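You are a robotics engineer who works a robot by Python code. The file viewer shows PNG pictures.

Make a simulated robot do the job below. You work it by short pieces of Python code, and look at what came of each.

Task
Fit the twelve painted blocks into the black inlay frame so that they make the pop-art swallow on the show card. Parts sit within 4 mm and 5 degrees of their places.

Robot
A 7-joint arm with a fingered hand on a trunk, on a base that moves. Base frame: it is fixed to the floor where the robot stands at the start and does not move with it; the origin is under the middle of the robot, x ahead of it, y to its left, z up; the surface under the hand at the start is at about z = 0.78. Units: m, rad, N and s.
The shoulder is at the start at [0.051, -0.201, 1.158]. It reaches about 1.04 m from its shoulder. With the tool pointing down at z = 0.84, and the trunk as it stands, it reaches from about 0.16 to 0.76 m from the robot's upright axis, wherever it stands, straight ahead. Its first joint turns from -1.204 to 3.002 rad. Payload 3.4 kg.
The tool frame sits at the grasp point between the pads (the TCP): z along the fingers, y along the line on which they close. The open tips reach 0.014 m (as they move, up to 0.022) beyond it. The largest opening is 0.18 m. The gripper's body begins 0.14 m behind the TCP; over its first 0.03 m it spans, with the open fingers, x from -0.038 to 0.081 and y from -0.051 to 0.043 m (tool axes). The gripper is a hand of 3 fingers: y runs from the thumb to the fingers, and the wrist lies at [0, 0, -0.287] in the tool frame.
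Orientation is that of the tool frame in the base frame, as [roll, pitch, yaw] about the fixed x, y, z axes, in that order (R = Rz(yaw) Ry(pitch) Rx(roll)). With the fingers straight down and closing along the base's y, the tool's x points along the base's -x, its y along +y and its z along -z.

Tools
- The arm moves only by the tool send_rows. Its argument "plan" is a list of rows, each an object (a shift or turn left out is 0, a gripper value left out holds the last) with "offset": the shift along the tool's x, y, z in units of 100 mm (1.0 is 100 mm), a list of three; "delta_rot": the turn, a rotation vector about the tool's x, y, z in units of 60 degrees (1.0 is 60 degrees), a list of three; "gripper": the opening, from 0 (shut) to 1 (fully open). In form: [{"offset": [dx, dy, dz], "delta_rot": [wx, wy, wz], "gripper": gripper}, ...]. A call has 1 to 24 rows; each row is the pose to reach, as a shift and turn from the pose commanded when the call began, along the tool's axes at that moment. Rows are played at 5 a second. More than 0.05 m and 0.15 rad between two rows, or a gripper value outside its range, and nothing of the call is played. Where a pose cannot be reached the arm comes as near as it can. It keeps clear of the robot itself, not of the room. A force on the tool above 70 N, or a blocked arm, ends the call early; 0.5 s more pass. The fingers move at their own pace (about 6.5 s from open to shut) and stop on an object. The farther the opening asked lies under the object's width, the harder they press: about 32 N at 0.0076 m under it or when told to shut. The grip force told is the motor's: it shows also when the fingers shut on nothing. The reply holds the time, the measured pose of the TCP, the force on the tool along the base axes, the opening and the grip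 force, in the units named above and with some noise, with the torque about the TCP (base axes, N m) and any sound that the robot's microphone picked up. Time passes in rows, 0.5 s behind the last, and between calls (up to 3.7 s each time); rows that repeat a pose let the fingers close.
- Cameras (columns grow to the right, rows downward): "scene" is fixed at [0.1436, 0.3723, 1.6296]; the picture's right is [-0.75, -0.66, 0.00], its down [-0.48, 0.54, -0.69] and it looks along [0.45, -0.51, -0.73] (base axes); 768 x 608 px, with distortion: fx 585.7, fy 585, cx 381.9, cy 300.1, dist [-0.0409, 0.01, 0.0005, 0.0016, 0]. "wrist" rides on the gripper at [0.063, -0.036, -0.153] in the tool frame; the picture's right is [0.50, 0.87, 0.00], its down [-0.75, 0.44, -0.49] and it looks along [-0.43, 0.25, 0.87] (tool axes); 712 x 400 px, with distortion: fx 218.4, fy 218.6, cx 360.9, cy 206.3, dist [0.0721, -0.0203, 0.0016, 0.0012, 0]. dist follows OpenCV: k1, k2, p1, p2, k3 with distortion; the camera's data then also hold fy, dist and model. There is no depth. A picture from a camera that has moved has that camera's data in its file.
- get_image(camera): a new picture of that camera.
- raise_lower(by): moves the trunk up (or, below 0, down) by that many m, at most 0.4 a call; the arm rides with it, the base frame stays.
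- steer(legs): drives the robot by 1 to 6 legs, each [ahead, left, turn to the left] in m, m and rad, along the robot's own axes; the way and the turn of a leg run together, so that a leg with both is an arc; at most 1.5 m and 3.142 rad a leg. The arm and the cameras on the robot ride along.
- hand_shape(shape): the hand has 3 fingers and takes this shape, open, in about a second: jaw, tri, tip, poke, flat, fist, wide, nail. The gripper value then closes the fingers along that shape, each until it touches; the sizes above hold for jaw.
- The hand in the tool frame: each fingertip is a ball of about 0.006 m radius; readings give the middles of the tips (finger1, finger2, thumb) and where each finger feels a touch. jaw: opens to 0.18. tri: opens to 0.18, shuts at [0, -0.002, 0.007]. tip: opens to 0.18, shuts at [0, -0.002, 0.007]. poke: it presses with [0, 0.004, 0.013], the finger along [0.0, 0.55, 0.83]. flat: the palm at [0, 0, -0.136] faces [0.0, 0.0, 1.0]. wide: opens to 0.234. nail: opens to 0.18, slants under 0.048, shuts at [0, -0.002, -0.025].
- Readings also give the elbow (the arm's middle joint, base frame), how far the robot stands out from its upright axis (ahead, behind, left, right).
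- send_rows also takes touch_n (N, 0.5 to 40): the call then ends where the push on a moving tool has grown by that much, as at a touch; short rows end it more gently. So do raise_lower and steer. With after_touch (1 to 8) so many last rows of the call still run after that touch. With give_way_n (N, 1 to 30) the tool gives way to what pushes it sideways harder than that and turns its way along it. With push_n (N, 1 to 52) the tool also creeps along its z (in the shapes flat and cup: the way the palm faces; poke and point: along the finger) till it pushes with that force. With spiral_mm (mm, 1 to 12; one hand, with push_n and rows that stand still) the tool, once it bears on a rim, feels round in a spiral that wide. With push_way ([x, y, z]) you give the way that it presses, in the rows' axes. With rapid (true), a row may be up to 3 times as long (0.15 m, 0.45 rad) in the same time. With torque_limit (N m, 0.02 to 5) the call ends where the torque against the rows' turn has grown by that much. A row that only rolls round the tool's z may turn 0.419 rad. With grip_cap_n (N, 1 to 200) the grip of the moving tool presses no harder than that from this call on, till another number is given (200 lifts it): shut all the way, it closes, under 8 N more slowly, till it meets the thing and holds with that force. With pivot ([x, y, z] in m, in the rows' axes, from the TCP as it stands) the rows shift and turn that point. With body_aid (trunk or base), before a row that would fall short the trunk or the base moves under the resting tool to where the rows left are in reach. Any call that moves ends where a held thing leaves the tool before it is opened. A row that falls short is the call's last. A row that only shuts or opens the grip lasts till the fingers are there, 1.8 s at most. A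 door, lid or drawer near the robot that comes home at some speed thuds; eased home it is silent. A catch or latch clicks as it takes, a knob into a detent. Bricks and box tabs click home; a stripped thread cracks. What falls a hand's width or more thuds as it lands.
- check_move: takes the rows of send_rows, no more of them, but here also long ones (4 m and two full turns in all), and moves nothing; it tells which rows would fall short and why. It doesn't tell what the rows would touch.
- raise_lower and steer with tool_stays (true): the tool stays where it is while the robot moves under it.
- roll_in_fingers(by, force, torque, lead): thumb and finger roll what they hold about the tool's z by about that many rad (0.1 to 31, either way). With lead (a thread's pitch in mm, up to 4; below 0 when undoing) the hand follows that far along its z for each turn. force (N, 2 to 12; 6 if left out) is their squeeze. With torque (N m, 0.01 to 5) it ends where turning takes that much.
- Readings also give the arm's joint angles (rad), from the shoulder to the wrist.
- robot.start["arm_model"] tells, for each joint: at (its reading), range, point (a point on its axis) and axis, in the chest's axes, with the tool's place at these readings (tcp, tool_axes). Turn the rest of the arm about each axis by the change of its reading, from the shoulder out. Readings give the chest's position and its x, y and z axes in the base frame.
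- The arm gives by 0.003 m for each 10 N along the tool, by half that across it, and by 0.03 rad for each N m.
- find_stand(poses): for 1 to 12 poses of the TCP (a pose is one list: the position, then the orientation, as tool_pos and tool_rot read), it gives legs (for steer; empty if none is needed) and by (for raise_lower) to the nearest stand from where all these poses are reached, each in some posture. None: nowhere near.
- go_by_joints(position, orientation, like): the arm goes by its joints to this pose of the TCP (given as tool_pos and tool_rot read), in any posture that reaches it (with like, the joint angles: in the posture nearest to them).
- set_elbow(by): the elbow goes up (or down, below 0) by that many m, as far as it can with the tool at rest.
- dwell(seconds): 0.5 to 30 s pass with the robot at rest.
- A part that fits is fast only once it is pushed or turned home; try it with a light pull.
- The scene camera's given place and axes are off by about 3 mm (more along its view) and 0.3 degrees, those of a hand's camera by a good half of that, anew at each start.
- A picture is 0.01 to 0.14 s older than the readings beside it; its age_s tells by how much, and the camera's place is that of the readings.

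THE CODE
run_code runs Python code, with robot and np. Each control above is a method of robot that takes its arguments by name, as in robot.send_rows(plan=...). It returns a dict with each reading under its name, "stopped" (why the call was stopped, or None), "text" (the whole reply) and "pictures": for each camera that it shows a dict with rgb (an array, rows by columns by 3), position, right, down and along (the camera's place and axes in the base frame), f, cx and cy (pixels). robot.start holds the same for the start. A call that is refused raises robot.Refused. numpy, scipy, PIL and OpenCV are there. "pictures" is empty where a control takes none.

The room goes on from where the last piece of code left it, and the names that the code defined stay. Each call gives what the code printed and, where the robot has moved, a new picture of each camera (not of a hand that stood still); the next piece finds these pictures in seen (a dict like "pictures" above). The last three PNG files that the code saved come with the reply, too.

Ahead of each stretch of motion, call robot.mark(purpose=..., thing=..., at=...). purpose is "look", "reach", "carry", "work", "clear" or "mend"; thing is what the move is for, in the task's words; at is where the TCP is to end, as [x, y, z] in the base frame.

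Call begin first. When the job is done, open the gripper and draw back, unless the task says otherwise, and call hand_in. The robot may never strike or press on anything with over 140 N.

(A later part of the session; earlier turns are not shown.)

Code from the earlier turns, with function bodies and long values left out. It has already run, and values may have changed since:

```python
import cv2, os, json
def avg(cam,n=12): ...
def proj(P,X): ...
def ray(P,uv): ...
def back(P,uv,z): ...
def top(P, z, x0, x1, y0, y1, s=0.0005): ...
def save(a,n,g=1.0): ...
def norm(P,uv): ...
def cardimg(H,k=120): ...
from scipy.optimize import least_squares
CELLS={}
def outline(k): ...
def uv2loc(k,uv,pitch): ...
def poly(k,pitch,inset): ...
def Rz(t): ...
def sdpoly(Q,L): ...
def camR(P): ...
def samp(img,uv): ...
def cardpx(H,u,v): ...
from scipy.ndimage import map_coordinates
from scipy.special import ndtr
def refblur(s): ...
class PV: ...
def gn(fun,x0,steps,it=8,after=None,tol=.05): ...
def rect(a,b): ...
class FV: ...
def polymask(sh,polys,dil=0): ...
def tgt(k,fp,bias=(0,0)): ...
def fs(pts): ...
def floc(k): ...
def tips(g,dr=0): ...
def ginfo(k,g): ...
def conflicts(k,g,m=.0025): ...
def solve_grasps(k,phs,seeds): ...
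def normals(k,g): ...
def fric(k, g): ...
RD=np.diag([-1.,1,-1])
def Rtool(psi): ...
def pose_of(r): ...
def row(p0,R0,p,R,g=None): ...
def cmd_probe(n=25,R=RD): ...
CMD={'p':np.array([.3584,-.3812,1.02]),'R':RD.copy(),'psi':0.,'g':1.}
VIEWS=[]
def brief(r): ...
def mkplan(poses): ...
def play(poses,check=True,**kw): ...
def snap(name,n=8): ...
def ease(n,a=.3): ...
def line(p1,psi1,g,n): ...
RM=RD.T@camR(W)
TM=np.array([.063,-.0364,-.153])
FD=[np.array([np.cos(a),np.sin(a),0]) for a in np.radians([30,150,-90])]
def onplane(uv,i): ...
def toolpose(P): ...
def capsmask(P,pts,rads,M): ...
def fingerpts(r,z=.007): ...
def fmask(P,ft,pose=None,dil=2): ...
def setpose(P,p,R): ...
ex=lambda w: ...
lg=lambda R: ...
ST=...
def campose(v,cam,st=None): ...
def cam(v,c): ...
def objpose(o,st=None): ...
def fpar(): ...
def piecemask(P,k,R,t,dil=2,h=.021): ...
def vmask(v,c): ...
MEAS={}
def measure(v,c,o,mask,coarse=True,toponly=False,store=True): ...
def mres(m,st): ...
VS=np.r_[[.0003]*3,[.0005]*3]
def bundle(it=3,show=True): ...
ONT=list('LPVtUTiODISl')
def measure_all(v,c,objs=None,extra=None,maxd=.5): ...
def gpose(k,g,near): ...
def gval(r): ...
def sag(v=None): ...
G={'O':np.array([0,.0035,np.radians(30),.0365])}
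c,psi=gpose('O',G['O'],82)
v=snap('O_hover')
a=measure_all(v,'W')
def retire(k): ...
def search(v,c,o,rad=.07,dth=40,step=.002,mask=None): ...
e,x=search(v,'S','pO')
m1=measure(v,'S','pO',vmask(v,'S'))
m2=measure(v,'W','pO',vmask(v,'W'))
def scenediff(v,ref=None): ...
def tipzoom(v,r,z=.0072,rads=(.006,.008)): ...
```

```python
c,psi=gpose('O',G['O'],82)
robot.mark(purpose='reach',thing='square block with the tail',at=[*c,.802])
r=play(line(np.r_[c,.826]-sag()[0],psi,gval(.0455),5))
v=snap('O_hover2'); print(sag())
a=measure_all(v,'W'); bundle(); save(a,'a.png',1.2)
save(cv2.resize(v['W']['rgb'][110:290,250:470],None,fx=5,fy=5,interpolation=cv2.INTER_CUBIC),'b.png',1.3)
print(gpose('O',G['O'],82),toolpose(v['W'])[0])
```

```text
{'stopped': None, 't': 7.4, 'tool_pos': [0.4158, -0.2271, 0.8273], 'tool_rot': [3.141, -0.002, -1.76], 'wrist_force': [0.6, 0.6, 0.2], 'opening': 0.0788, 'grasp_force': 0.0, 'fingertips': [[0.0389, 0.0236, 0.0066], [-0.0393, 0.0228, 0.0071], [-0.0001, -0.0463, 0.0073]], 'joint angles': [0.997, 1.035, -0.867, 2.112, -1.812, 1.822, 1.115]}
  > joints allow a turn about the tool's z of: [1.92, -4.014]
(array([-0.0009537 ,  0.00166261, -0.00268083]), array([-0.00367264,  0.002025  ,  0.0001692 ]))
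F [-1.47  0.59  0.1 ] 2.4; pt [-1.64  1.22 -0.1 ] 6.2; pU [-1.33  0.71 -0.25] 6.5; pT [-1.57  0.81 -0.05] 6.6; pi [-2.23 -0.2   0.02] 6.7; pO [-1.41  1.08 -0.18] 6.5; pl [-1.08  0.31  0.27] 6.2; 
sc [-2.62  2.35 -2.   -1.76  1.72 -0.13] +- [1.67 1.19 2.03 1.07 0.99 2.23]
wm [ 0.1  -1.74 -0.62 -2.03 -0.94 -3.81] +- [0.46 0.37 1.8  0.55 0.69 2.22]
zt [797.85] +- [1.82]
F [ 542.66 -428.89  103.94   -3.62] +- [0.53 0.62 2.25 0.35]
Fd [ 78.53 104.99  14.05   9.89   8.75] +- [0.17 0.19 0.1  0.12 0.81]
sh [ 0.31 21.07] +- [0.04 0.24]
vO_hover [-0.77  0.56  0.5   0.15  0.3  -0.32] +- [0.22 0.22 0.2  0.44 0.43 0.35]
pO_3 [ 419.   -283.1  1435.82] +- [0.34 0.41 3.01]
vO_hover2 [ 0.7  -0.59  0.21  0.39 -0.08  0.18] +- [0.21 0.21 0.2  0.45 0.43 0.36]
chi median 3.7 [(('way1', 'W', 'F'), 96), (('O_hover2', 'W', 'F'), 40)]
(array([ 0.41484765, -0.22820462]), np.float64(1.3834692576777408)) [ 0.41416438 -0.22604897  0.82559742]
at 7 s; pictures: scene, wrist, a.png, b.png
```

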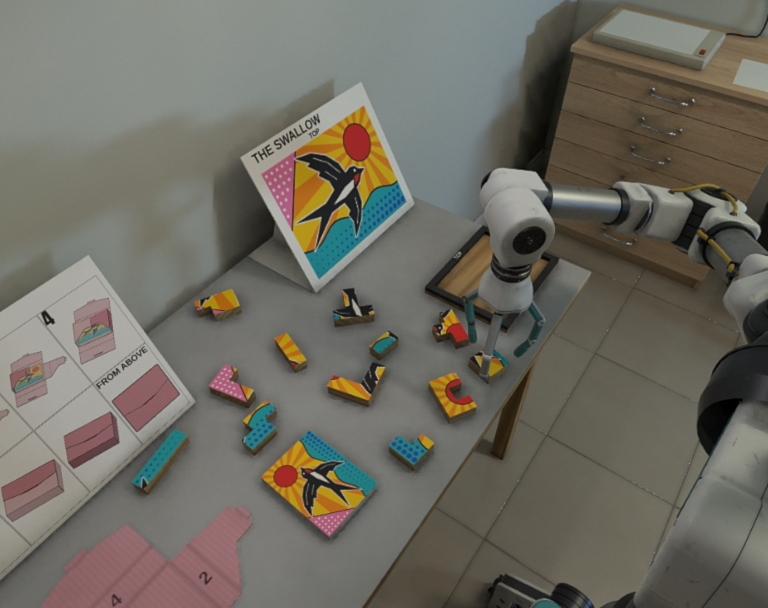

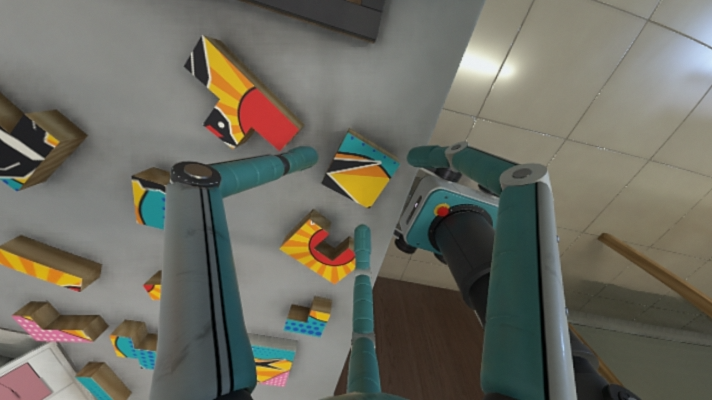

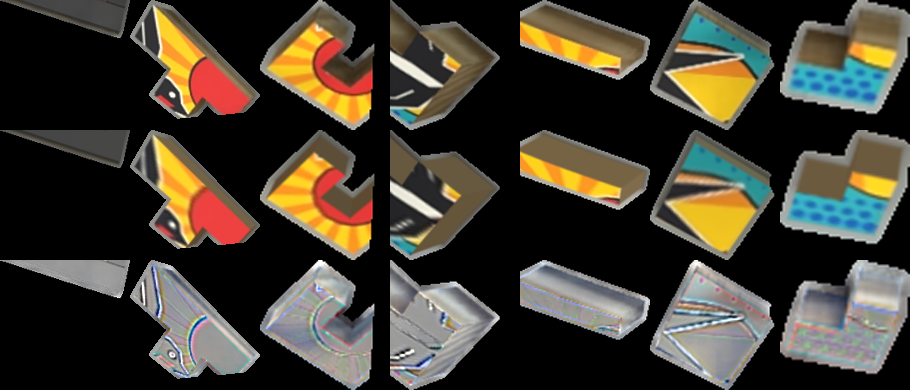

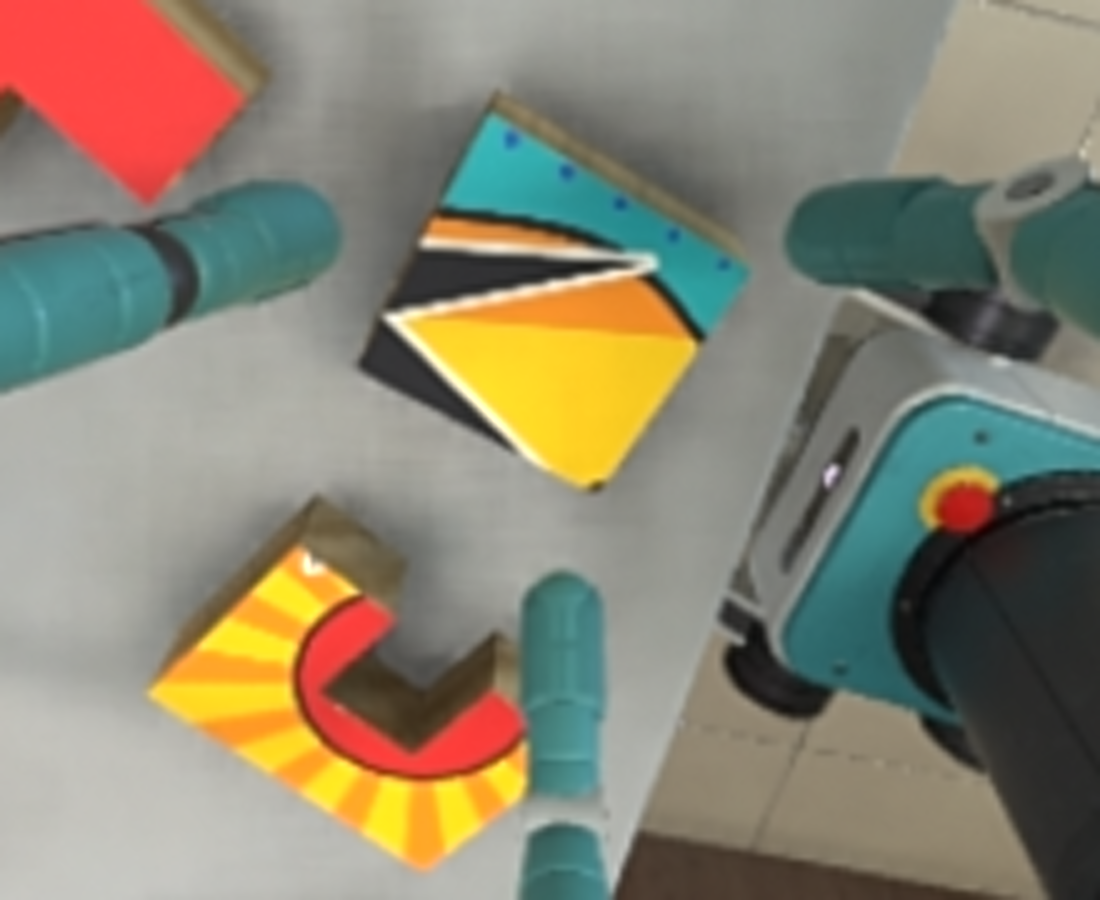

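```python
v2=snap('O_hover2b'); print(v2['W']['position'],v['W']['position'],v2['W']['along'],v['W']['along'],np.abs(v2['W']['rgb']-v['W']['rgb']).mean())
ST['vO_hover2b']=ST['vO_hover2'].copy()
for o in ('pO','pt'): print(measure(v2,'W',o,vmask(v2,'W'),store=False)['x'],measure(v,'W',o,vmask(v,'W'),store=False)['x'])
VIEWS.pop(); del ST['vO_hover2b']
VS[:]=[.001]*3+[.002,.002,.001]
bundle(show=False)
def truepose(v):
    p,R=v.get('tp') or toolpose(v['W']); d=ST.get('v'+v['name'],np.zeros(6)); return p+d[:3],ex(d[3:])@R
def tsag(v=None):
    v=v or VIEWS[-1]; p,R=truepose(v); return p-v['cmd']['p'],lg(R@v['cmd']['R'].T)
for w in VIEWS: print(w['name'],'cam',(np.r_[sag(w)]*1e3).round(1),'read',((pose_of(w['r'])[0]-w['cmd']['p'])*1e3).round(1),'fit',(np.r_[tsag(w)]*1e3).round(1),w['r']['robot x, y, heading'],w['r']['chest position'])
print(ST['wm']*1e3,ST['zt'])
m_,s_=cmd_probe(12,CMD['R']); print(m_.mean(0),CMD['p'])
```

```text
[ 0.4384 -0.2942  0.9788] [ 0.4384 -0.2942  0.9788] [-0.1641  0.4628 -0.8711] [-0.1641  0.4628 -0.8711] 1.9789313
[ 0.41825505 -0.22883357  1.38195032] [ 0.4182551  -0.22883371  1.38196842]
[ 0.51845881 -0.2489845  -2.05350662] [ 0.51845972 -0.24898523 -2.05349293]
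start cam [ 1.8 -1.9 -2.7  0.   0.   0. ] read [ 1.7 -0.5 -2.2] fit [ 1.6 -1.7 -3.  -1.6  1.3 -1. ] [0.0027, -0.0012, -0.003] [0.0329, -0.0062, 1.1605]
way1 cam [ 1.1 -0.6 -4.  -2.  -2.   0.4] read [ 1.4 -0.8 -2.7] fit [ 1.5 -0.9 -4.5 -1.  -0.7  1.9] [0.0027, -0.0012, -0.003] [0.033, -0.0066, 1.1618]
O_hover cam [ 0.5 -0.6 -2.3 -5.1 -1.4  0.4] read [-0.4  0.1 -0.4] fit [-0.4  0.1 -1.6 -4.7 -0.9 -0.1] [0.0027, -0.0012, -0.003] [0.0332, -0.0063, 1.1618]
O_hover2 cam [-1.   1.7 -2.7 -3.7  2.   0.2] read [ 0.7  0.6 -1. ] fit [-0.2  1.  -2.4 -2.1  2.2  0.4] [0.0027, -0.0012, -0.003] [0.0345, -0.005, 1.1605]
[ 0.38667797 -1.1606765  -0.70504119 -2.25280833 -0.51198551 -1.24177192] [0.79810633]
[ 0.41550023 -0.22784457  0.82074444] [ 0.41511809 -0.22771157  0.82827825]
at 7 s; pictures: scene, wrist
```

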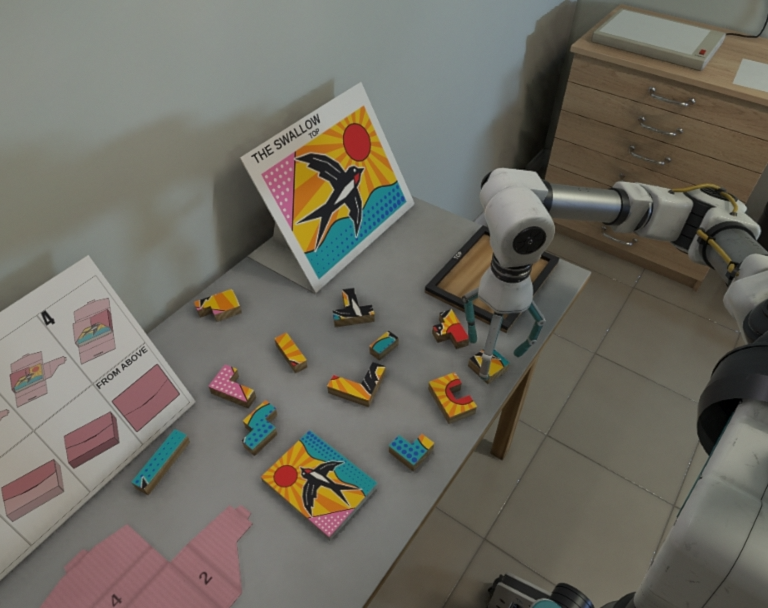

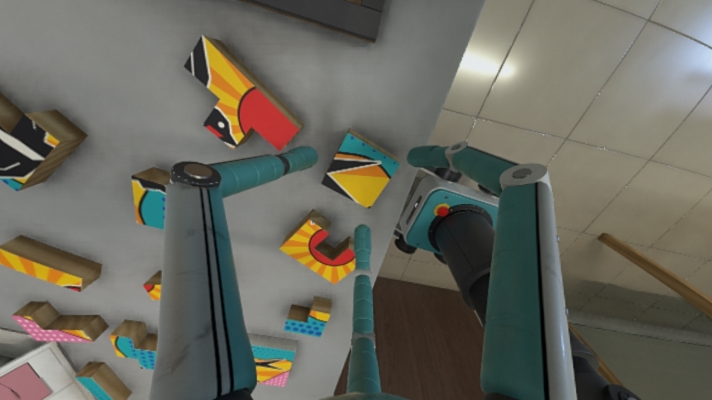

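```python
c,psi=gpose('O',G['O'],82); dp,dr=tsag()
r=play(line(np.r_[c,ST['zt'][0]+.0042]-dp,psi-dr[2],gval(.042),4))
v=snap('O_down')
a=measure_all(v,'W'); bundle(show=False); print((np.r_[tsag()]*1e3).round(1),ST['wm']*1e3,ST['zt'])
save(cv2.resize(v['W']['rgb'][110:290,250:470],None,fx=5,fy=5,interpolation=cv2.INTER_CUBIC),'b.png',1.3)
print(gpose('O',G['O'],82),truepose(v)[0])
def szoom(v,X,n='c.png',w=45,f=10):
    u,vv=np.int32(proj(cam(v,'S'),X)); save(cv2.resize(v['S']['rgb'][vv-w:vv+w,u-w:u+w],None,fx=f,fy=f,interpolation=cv2.INTER_CUBIC),n,1.5)
szoom(v,truepose(v)[0])
```

```text
{'stopped': None, 't': 8.7, 'tool_pos': [0.4134, -0.2298, 0.8037], 'tool_rot': [3.141, -0.002, -1.758], 'wrist_force': [0.0, 0.4, -0.1], 'opening': 0.0716, 'grasp_force': 0.0, 'fingertips': [[0.036, 0.0214, 0.0079], [-0.0373, 0.0209, 0.0069], [-0.0004, -0.0421, 0.006]], 'joint angles': [0.955, 1.047, -0.883, 2.105, -1.85, 1.775, 1.096]}
  > joints allow a turn about the tool's z of: [1.92, -4.014]
F [ 0.74 -0.15  0.14] 2.4; pt [ 0.8   0.36 -0.05] 6.3; pU [ 0.5   0.53 -0.08] 6.7; pi [0.94 0.45 0.22] 7.0; pO [ 0.41  0.41 -0.01] 6.8; pD [ 1.09  0.7  -0.57] 5.8; pS [ 0.71  0.3  -0.4 ] 6.4; pl [0.55 0.65 0.2 ] 6.5; 
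[-0.   0.2 -1.9 -1.8  1.4  2.1] [ 0.39173355 -1.14010114 -0.6243353  -2.24602441 -0.86515863 -1.22943098] [0.79806277]
(array([ 0.4145342, -0.2282286]), np.float64(1.381026011231771)) [ 0.41453071 -0.22922618  0.80276805]
at 9 s; pictures: scene, wrist, b.png, c.png
```

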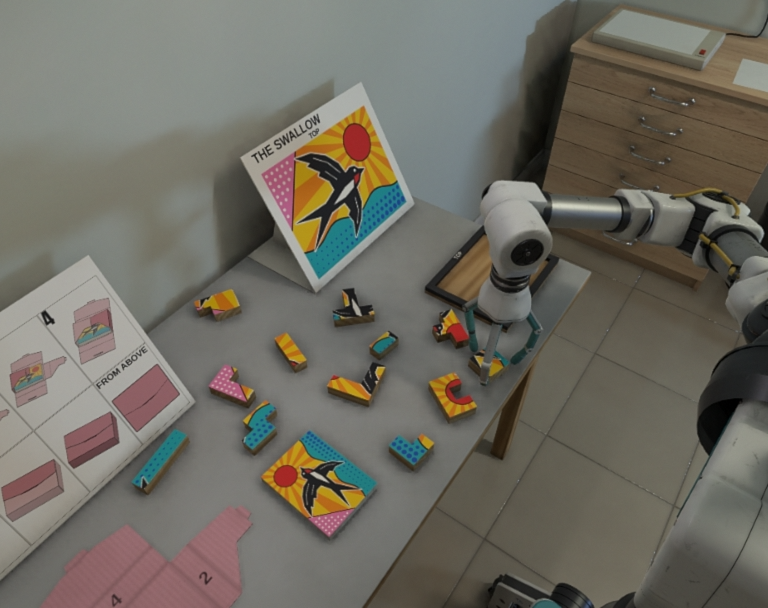

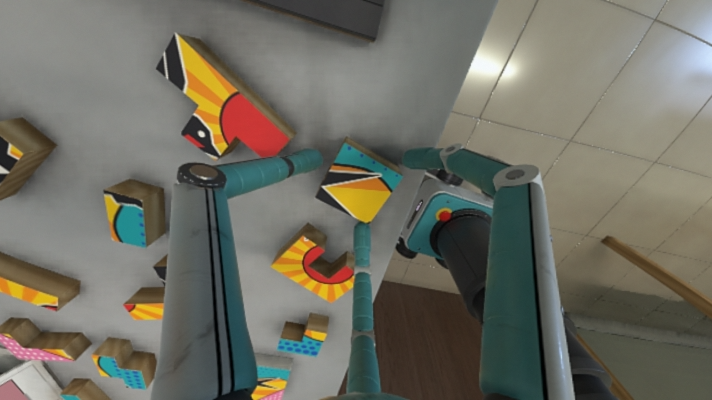

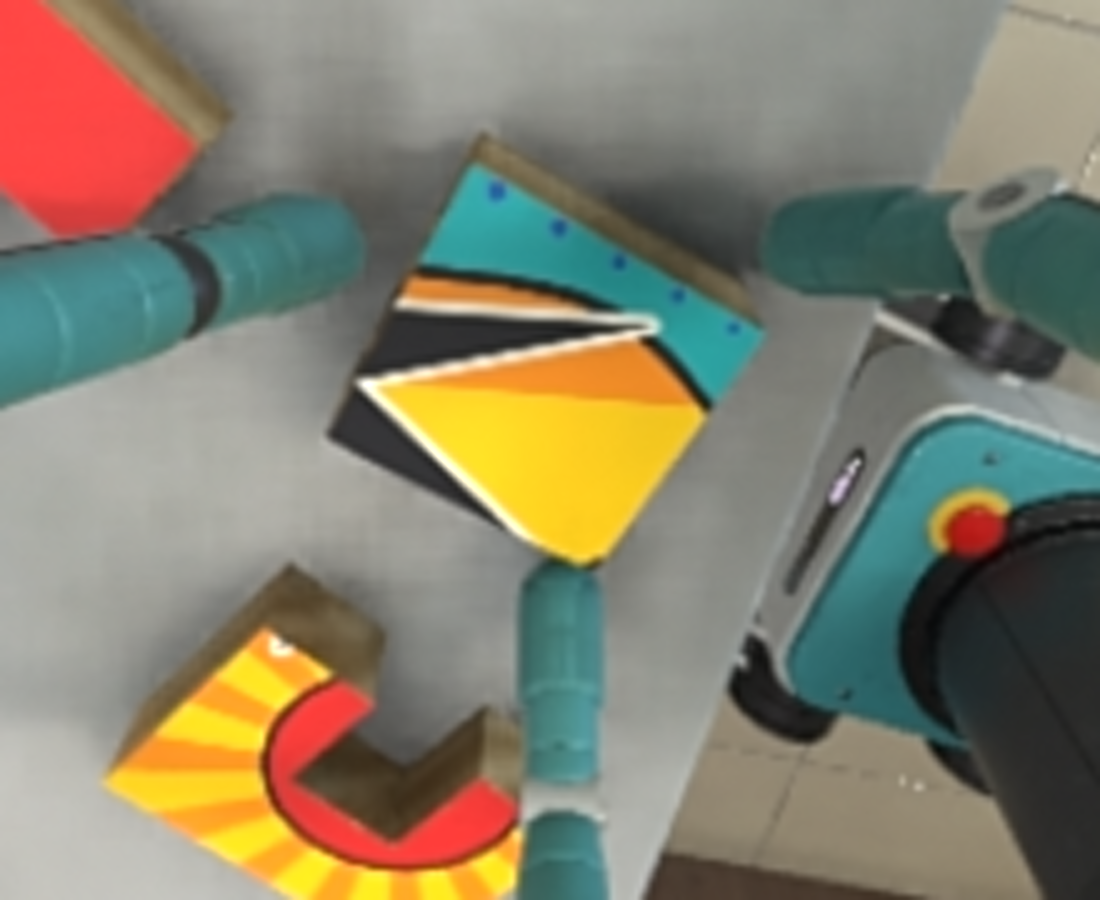

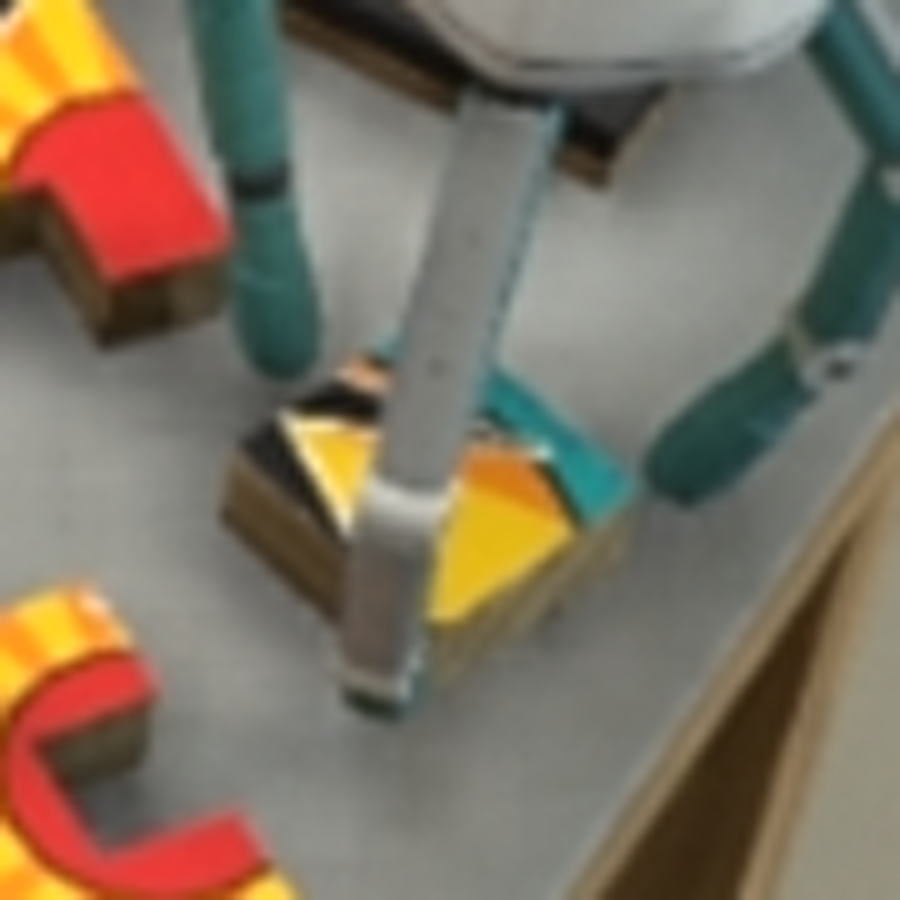

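```python
p=CMD['p']+[0.0003,.0008,-.0004]
r=play([(p,CMD['psi'],gval(.031))]*3,grip_cap_n=10)
v=snap('O_grip')
def held(v,k,x0=None,free=True,store=True):
    # pose of the held block in the tool frame (turned so that z is up)
    P=setpose(v['W'],RD@(TM+ST['wm'][:3]),RD@ex(ST['wm'][3:])@RM); mk=fmask(v['W'],v['r']['fingertips'],dil=0); x=np.array(x0 if x0 is not None else HELD[k]); xp=x.copy()
    Rx=lambda x:ex([x[4],x[5],0])@Rz(x[2])
    for sg in (2.5,1.2,.6):
        R=Rx(x); t=x[[0,1,3]]; L=poly(k,.026,.0015); tm=polymask(P['rgb'].shape,[proj(P,np.c_[L,0*L[:,0]]@R.T+t)])
        pv=PV(P,k,R,t,.026,ST['sh'][1],mk&~tm,sig=sg,marg=max(1.5,2*sg),toponly=True)
        n=6 if (free and sg<1) else 3
        def f(y):
            z=np.r_[y,x[n:]]; return np.r_[pv.res(Rx(z),z[[0,1,3]],.026,*ST['sh']),20*(z[3:]-xp[3:])/[.002,.03,.03]]
        y,cov,e=gn(f,x[:n],np.array([1e-4,1e-4,1e-3,1e-4,1e-3,1e-3])[:n],after=pv.rew,it=12); x[:n]=y
    print('held',k,(x*[1e3,1e3,57.296,1e3,57.3,57.3]).round(2),round(e,1)); v['heldimg']=pv.show(250); return x
def intool(v,o):
    p,R=truepose(v); t,Ro=objpose(o); Q=RD@R.T; t=Q@(t-p); M=Q@Ro; th=np.arctan2(M[1,0],M[0,0]); w=lg(M@Rz(-th)); return np.r_[t[:2],th,t[2],w[:2]]
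HELD={}
a=measure_all(v,'W',objs=['F']+['p'+k for k in ONT if k!='O']); bundle(show=False); print((np.r_[tsag()]*1e3).round(1))
x0=intool(v,'pO'); print((x0*[1e3,1e3,57.296,1e3,57.3,57.3]).round(2)); held(v,'O',x0); HELD['O']=held(v,'O',x0,free=False)
def wzoom(v,n='b.png'): save(cv2.resize(v['W']['rgb'][90:310,220:500],None,fx=4,fy=4,interpolation=cv2.INTER_CUBIC),n,1.3)
wzoom(v); szoom(v,truepose(v)[0]); save(v['heldimg'],'a.png')
```

```text
{'stopped': None, 't': 10.7, 'tool_pos': [0.4137, -0.2293, 0.8033], 'tool_rot': [3.141, -0.002, -1.76], 'wrist_force': [0.7, 0.3, 1.1], 'opening': 0.0522, 'grasp_force': 9.9, 'fingertips': [[0.0292, 0.0154, 0.0075], [-0.0307, 0.0146, 0.0074], [-0.0002, -0.027, 0.0045]], 'joint angles': [0.955, 1.045, -0.885, 2.103, -1.852, 1.773, 1.096]}
  > mean force: [0.28, 0.14, 0.32]
  > touch: [[0.0255, 0.0153, 0.0075], [-0.0261, 0.015, 0.0065], [0.0007, -0.0217, 0.0065]]
  > joints allow a turn about the tool's z of: [1.92, -4.014]
F [ 0.51 -0.08  0.1 ] 2.3; pt [ 0.63  0.38 -0.14] 6.2; pU [ 0.34  0.61 -0.05] 6.7; pi [0.85 0.65 0.06] 7.0; pD [ 0.85  0.71 -0.48] 5.7; pS [ 0.7   0.59 -0.52] 6.4; pl [0.32 0.79 0.1 ] 6.4; 
[-0.  -0.1 -1.9 -2.   1.7  1.9]
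[ 0.52 -3.15 -0.07 -4.38 -0.07 -0.13]
held O [-0.08  3.71  0.91 -3.63 -1.8  -0.37] 6.5
held O [ 0.29  3.79  1.42 -4.38 -0.07 -0.13] 6.6
at 11 s; pictures: scene, wrist, b.png, c.png, a.png
```

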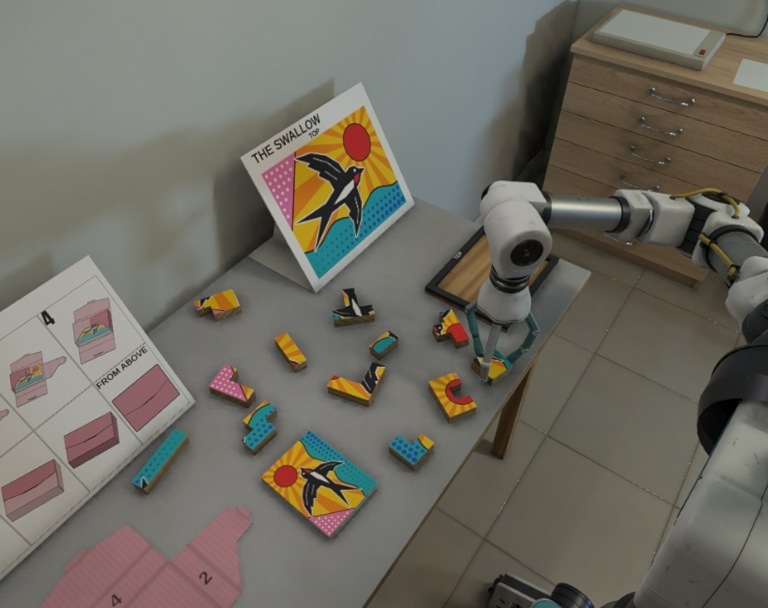

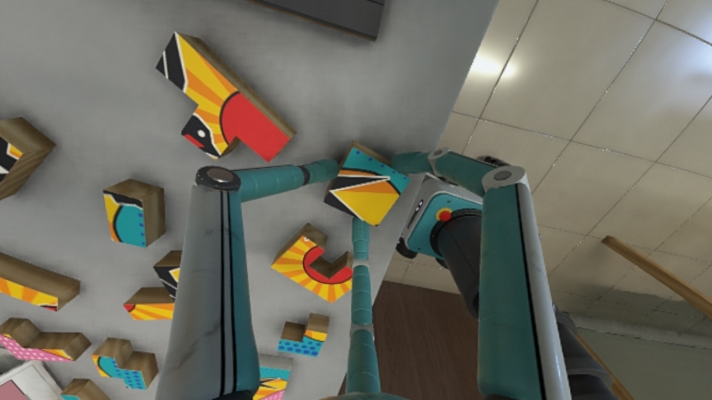

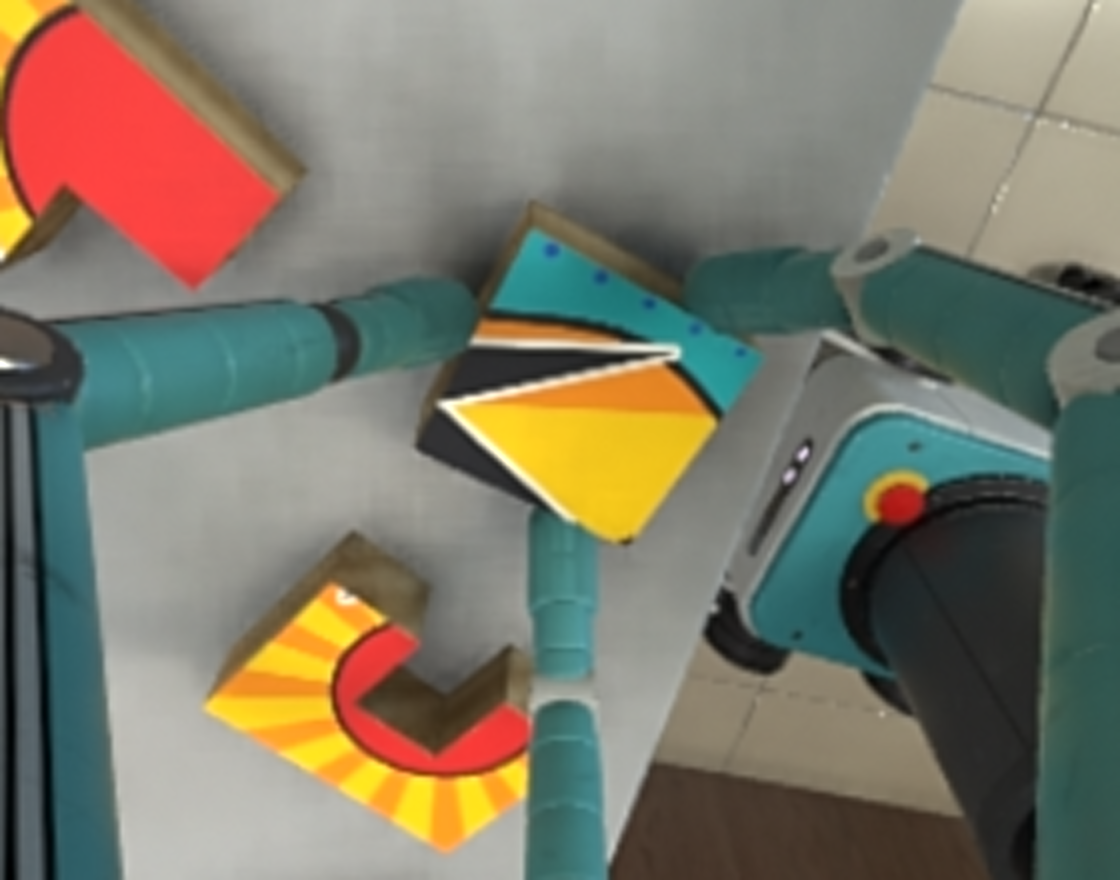

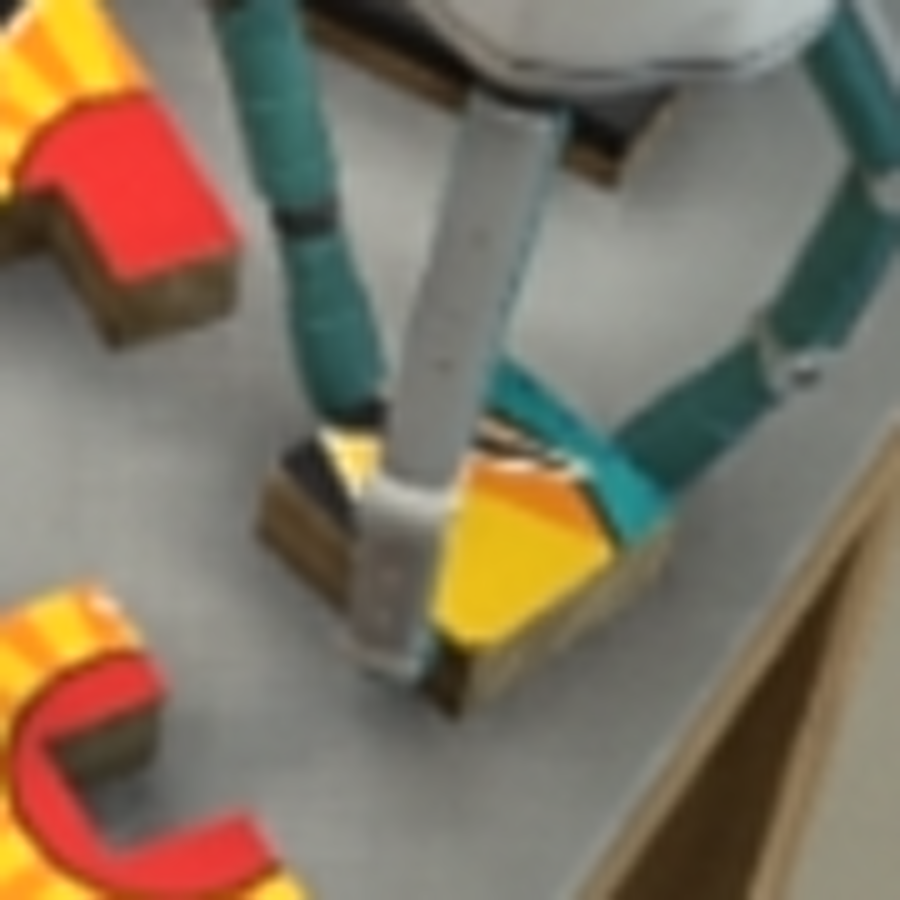

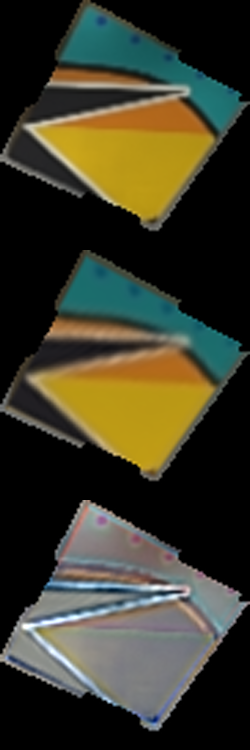

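```python
KN={'r':[.015,.033,.042,.048,.056,.1],'a':[22,29.5,32.3,33.5,34.4,34.4]}
YC=np.array([[.299,.587,.114],[-.169*.5,-.331*.5,.5*.5],[.5*.5,-.419*.5,-.081*.5]])
from scipy.ndimage import spline_filter
def spl(v,c):
    if 'spl'+c not in v: a=v[c]['rgb']@YC.T; v['spl'+c]=[spline_filter(a[...,i],3).astype(np.float32) for i in range(3)]
    return v['spl'+c]
def smp(sp,uv): return np.stack([map_coordinates(s,[uv[...,1],uv[...,0]],order=3,prefilter=False,mode='nearest',output=float) for s in sp],-1)
def find_edges(sp,uv,nn,mask,w=2.25,sg=.55):
    s=np.arange(-w,w+.01,.25); Q=uv[:,None]+nn[:,None]*s[:,None]; pr=smp(sp,Q)
    es=np.arange(-1.3,1.31,.02); B=ndtr((s[None]-es[:,None])/sg); B-=B.mean(1,keepdims=True); nb=np.linalg.norm(B,axis=1); B/=nb[:,None]
    pc=pr-pr.mean(1,keepdims=True); sc=(np.einsum('es,nsc->nec',B,pc)**2).sum(-1); i=sc.argmax(1); tot=(pc**2).sum((1,2)); b=sc.max(1)
    con=np.sqrt(b)/nb[i]; rms=np.sqrt((tot-b)/len(s)); sd=np.sqrt(.08**2+(2.5*(rms+.7)/np.maximum(con,1e-3))**2)
    hh,ww=mask.shape; ins=(Q[...,0].min(1)>1)&(Q[...,0].max(1)<ww-2)&(Q[...,1].min(1)>1)&(Q[...,1].max(1)<hh-2)
    mk=mask[np.clip(np.int32(Q[...,1]+.5),0,hh-1),np.clip(np.int32(Q[...,0]+.5),0,ww-1)].any(1)
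    return es[i],sd,ins&~mk&(i>0)&(i<len(es)-1)&(sd<.45)
Rx6=lambda x:ex([x[4],x[5],0])@Rz(x[2])
def edgefit(P,sp,k,x,mask,prior=(1e-6,1e-6,1e-6,1.5e-4),ins0=.0004,dbg=None):
    x=np.r_[x[:6],ins0]; xp=x.copy(); L=poly(k,.026,0); pts=[];ns=[];eid=[]
    for i in range(len(L)):
        e=L[i]-L[i-1]; l=np.linalg.norm(e); e=e/l
        for s in np.arange(.002,l-.0019,.0008): pts.append(L[i-1]+e*s); ns.append([e[1],-e[0]]); eid.append(i)
    pts=np.c_[pts,np.zeros(len(pts))]; ns=np.c_[ns,np.zeros(len(ns))]; eid=np.array(eid); tn=np.cross([0,0,1],ns)
    F=lambda x,d=0:proj(P,(pts-ns*x[6]+d)@Rx6(x).T+x[[0,1,3]])
    for it in range(3):
        uv=F(x); t=F(x,tn*1e-4)-uv; t/=np.linalg.norm(t,axis=1)[:,None]; nn=np.c_[t[:,1],-t[:,0]]; nn*=np.sign(((F(x,ns*1e-4)-uv)*nn).sum(1))[:,None]
        wd=((F(x,np.array([0,0,-.021]))-uv)*nn).sum(1)
        e,sd,ok=find_edges(sp,uv,nn,mask); sd=np.where((wd>.1)&(wd<2.2),np.hypot(sd,.35),sd); tg=uv+nn*e[:,None]
        sol=least_squares(lambda y:np.r_[(((F(y)-tg)*nn).sum(1)/sd)[ok],np.tile((y[3:]-xp[3:])/prior,16)],x,x_scale=[1e-4,1e-4,1e-3,1e-4,1e-3,1e-3,1e-4],loss='cauchy',f_scale=1.5); x=sol.x
    rs=((tg-F(x))*nn).sum(1)
    if dbg is not None: print('   edges',[(int((ok&(eid==i)).sum()),round(float(np.median(rs[ok&(eid==i)])),2)) for i in range(len(L)) if (ok&(eid==i)).any()])
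    return x
U7=np.array([1e3,1e3,57.296,1e3,57.296,57.296,1e3])
def toolcam(v): return setpose(v['W'],RD@(TM+ST['wm'][:3]),RD@ex(ST['wm'][3:])@RM)
for w in VIEWS[2:]:
    mk=fmask(w['W'],w['r']['fingertips'],dil=0)
    for k in 'OtUD':
        if k=='O' and w is v: continue
        x0=intool(w,'p'+k); x=edgefit(toolcam(w),spl(w,'W'),k,x0,mk,prior=(1e-6,1e-6,1e-6,1e-3),dbg=1); print(w['name'],k,((x-np.r_[x0,0])*U7).round(2))
mk=fmask(v['W'],v['r']['fingertips'],dil=0)
print((edgefit(toolcam(v),spl(v,'W'),'O',HELD['O'],mk,dbg=1)*U7).round(2))
print((edgefit(toolcam(v),spl(v,'W'),'O',HELD['O'],mk,prior=(.002,.05,.05,1e-4),dbg=1)*U7).round(2))
save(cv2.resize(v['W']['rgb'][20:240,140:420],None,fx=6,fy=6,interpolation=cv2.INTER_NEAREST),'a.png',1.4)
save(cv2.resize(v['W']['rgb']+mk[...,None]*np.array([50,0,0]),None,fx=2,fy=2),'b.png',1.2)
```

```text
edges [(51, 0.02), (22, -0.03), (52, 0.02), (53, 0.0)]
O_hover O [-0.27 -0.2  -0.62  0.   -0.   -0.    0.21]
   edges [(44, 0.0), (20, -0.01), (19, 0.0), (10, -0.03), (28, -0.01)]
O_hover t [-0.07 -0.11 -0.1  -0.   -0.   -0.    0.4 ]
   edges [(61, -0.0), (24, -0.18), (28, 0.11), (28, 0.2), (28, -0.03), (16, -0.0), (61, -0.02), (91, -0.02)]
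O_hover U [-0.21  0.08 -0.03 -0.    0.    0.   -0.  ]
   edges []
O_hover D [908.4   94.79  -9.54   0.    -0.    -0.     0.4 ]
   edges [(54, -0.0), (58, 0.05), (49, -0.13), (56, 0.18)]
O_hover2 O [-0.26  0.15 -0.37  0.    0.    0.    0.31]
   edges [(92, -0.02), (21, 0.04), (25, -0.06), (28, -0.02), (23, -0.02), (22, 0.03), (23, 0.1), (18, 0.05)]
O_hover2 t [-0.01  0.03 -0.14  0.    0.    0.    0.33]
   edges [(21, -0.04), (28, 0.06), (28, 0.06), (28, -0.05), (17, 0.02), (61, -0.02), (92, 0.04)]
O_hover2 U [-0.24  0.09  0.03 -0.    0.   -0.    0.1 ]
   edges [(51, -0.0), (7, 0.03), (10, 0.03)]
O_hover2 D [ 0.22 -0.02 -0.27 -0.    0.    0.    0.57]
   edges [(43, -0.04), (57, 0.04), (50, -0.06), (57, 0.22)]
O_down O [-0.26  0.12 -0.38  0.    0.    0.    0.3 ]
   edges [(92, -0.04), (22, 0.08), (25, -0.06), (28, -0.05), (21, -0.06), (16, 0.01), (14, 0.22), (9, 0.6)]
O_down t [ 0.    0.07 -0.13  0.    0.    0.    0.33]
   edges [(25, -0.0), (28, 0.04), (28, 0.15), (28, -0.04), (23, -0.0), (61, -0.04), (91, 0.02)]
O_down U [-0.24  0.07 -0.01 -0.   -0.   -0.    0.07]
   edges [(51, 0.08), (27, -0.26), (38, 0.25), (27, -0.15)]
O_down D [ 0.21  0.28  0.05 -0.   -0.    0.    0.37]
   edges [(92, -0.06), (22, 0.09), (25, -0.04), (27, -0.06), (22, -0.03), (24, 0.05), (24, 0.09), (19, 0.18)]
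O_grip t [ 0.01  0.07 -0.13  0.   -0.    0.    0.32]
   edges [(24, -0.04), (28, 0.04), (28, 0.12), (28, -0.01), (18, -0.01), (61, -0.02), (93, 0.02)]
O_grip U [-0.2   0.1   0.04 -0.   -0.   -0.    0.06]
   edges [(54, 0.11), (27, -0.34), (42, 0.19), (27, -0.14)]
O_grip D [ 0.25  0.29 -0.06 -0.   -0.    0.    0.34]
   edges [(31, 0.1), (53, -0.03), (22, 0.35), (35, -0.02)]
[ 0.2   3.76  0.74 -4.38 -0.07 -0.13  0.29]
   edges [(31, 0.02), (56, -0.01), (24, 0.01), (37, 0.01)]
[-0.38  3.57  0.65 -3.42 -0.91 -0.57  0.39]
at 11 s; pictures: a.png, b.png
```

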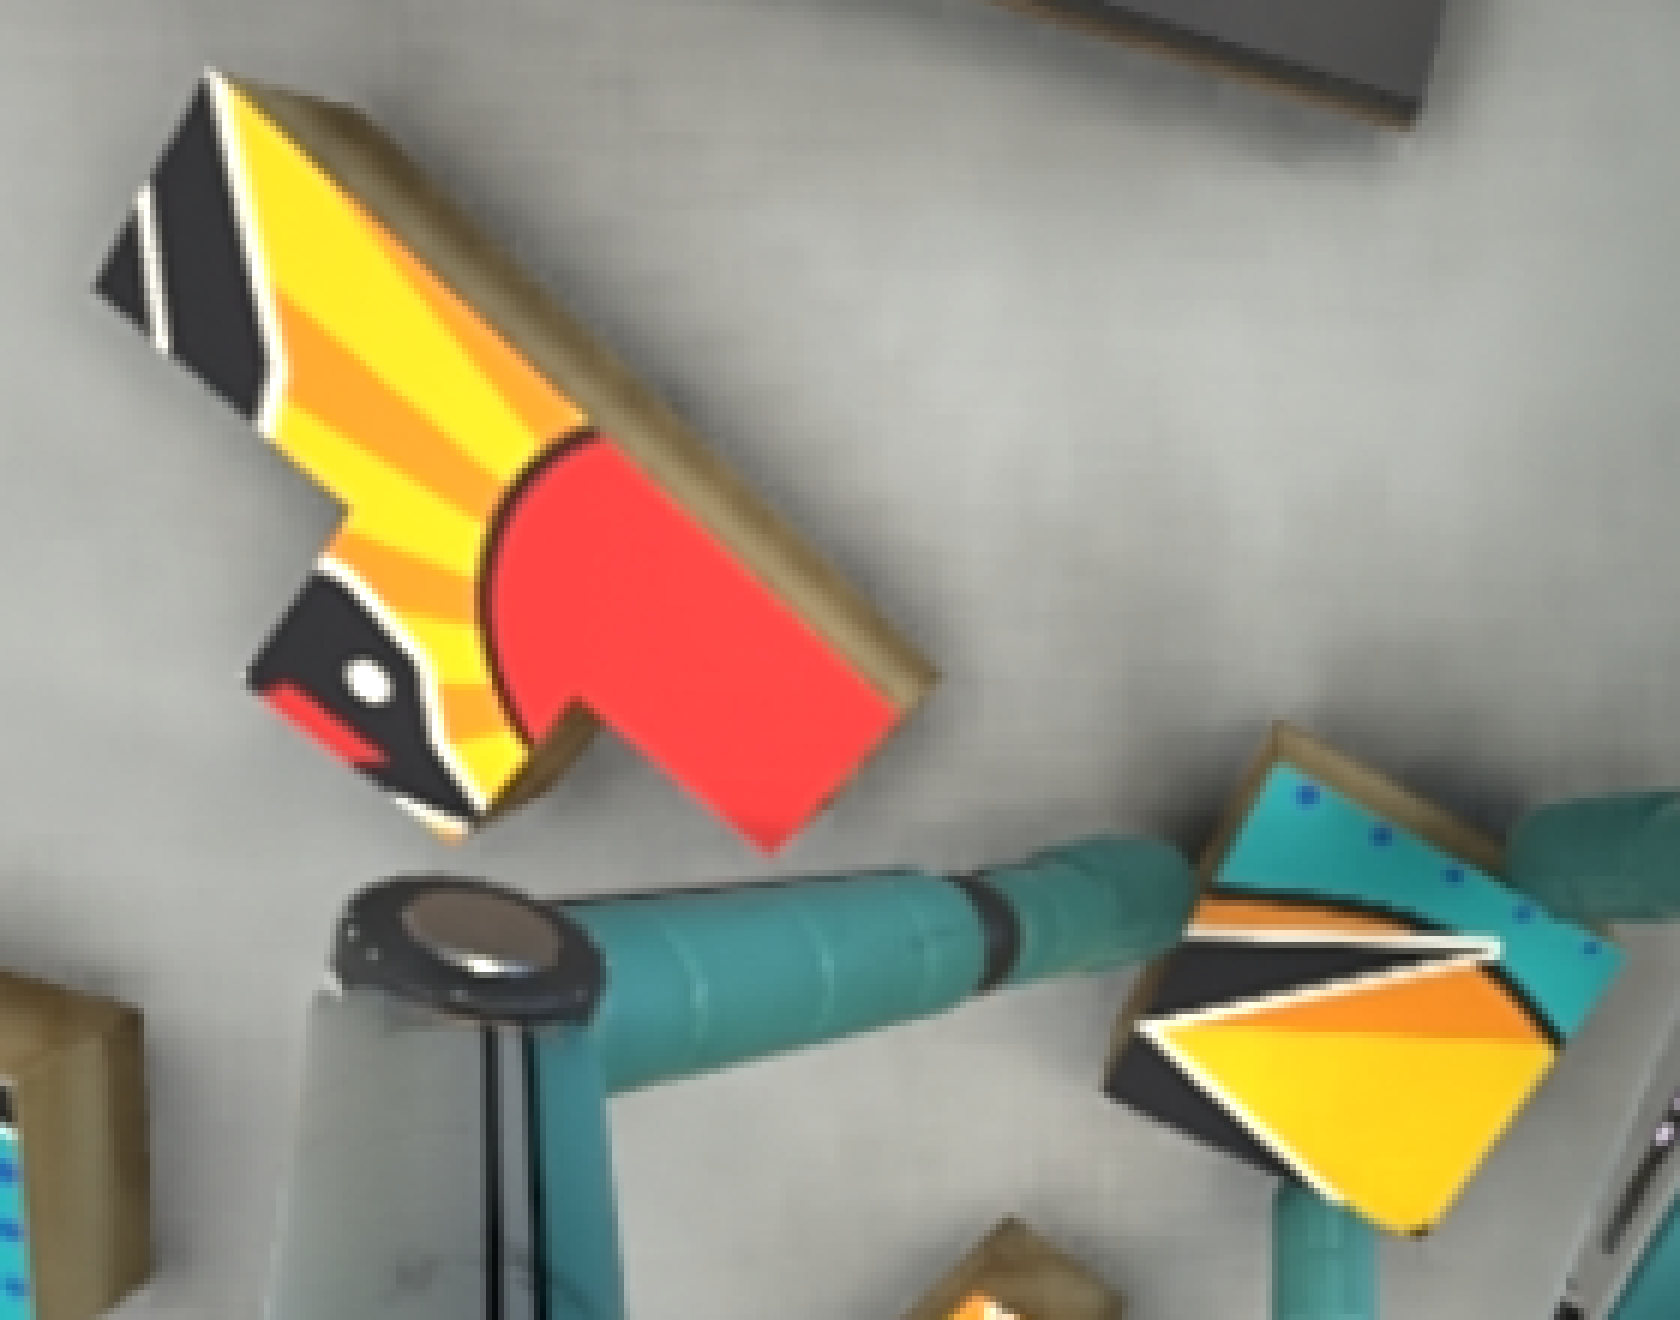

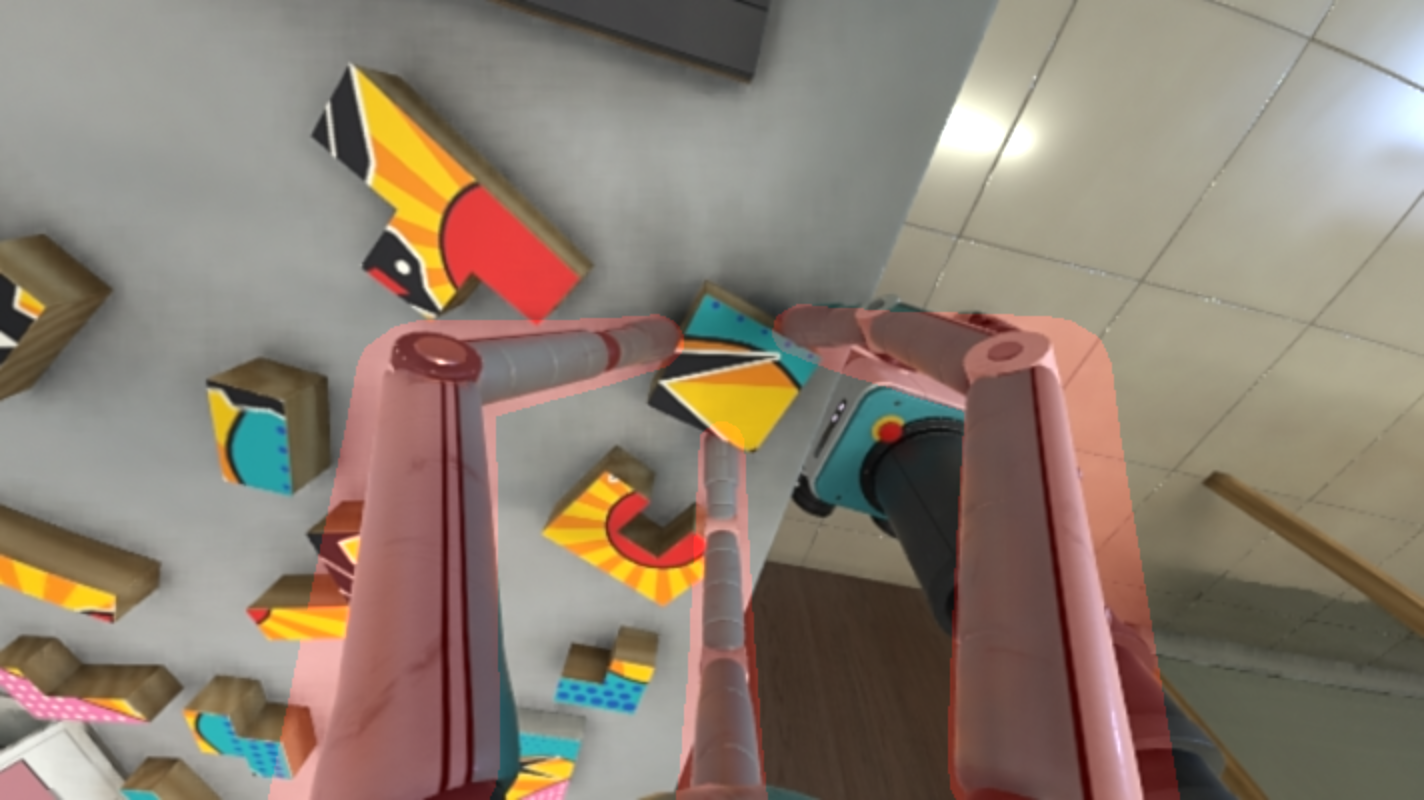

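```python
def splg(P,gam):
    a=((P['rgb']/128)**gam*128/gam)@YC.T; return [spline_filter(a[...,i],3).astype(np.float32) for i in range(3)]
for gam in (1,1.6,2.2):
    o=[]
    for w,k in ((VIEWS[1],'t'),(VIEWS[1],'O'),(VIEWS[3],'t'),(VIEWS[3],'O'),(VIEWS[4],'O'),(v,'t'),(v,'U'),(v,'D'),(v,'l')):
        x0=intool(w,'pO_3' if (w is VIEWS[1] and k=='O') else 'p'+k); x=edgefit(toolcam(w),splg(w['W'],gam),k,x0,fmask(w['W'],w['r']['fingertips'],dil=0),prior=(1e-6,1e-6,1e-6,1e-2)); o.append((k,round(float(x[6]*1e3),2)))
    print(gam,o)
P=cam(v,'W'); ims=[]
for k in 'tDiU':
    t,R=objpose('p'+k); L=poly(k,.026,.0004); T=np.c_[L,0*L[:,0]]@R.T+t; c=np.int32(proj(P,t-[0,0,.01])); w=62 if k in 'ti' else 42; f=744/(2*w); c[0]=max(c[0],w)
    a=cv2.resize(P['rgb'][c[1]-w:c[1]+w,c[0]-w:c[0]+w],(744,744),interpolation=cv2.INTER_CUBIC)*1.9
    for X in T:
        for dz in (0,.011,.022):
            q=(proj(P,X-[0,0,dz])-(c-w)+.5)*f-.5; cv2.circle(a,tuple(np.int32(q)),2,(0,0,255),-1)
    ims.append(a)
save(np.vstack([np.hstack(ims[:2]),np.hstack(ims[2:])]),'a.png')
```

```text
1 [('t', 0.41), ('O', 0.35), ('t', 0.33), ('O', 0.31), ('O', 0.3), ('t', 0.32), ('U', 0.06), ('D', 0.34), ('l', 0.54)]
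1.6 [('t', 0.42), ('O', 0.32), ('t', 0.34), ('O', 0.28), ('O', 0.27), ('t', 0.33), ('U', 0.15), ('D', 0.32), ('l', 0.4)]
2.2 [('t', 0.47), ('O', 0.31), ('t', 0.36), ('O', 0.28), ('O', 0.27), ('t', 0.35), ('U', 0.27), ('D', 0.33), ('l', 0.44)]
at 11 s; pictures: a.png
```

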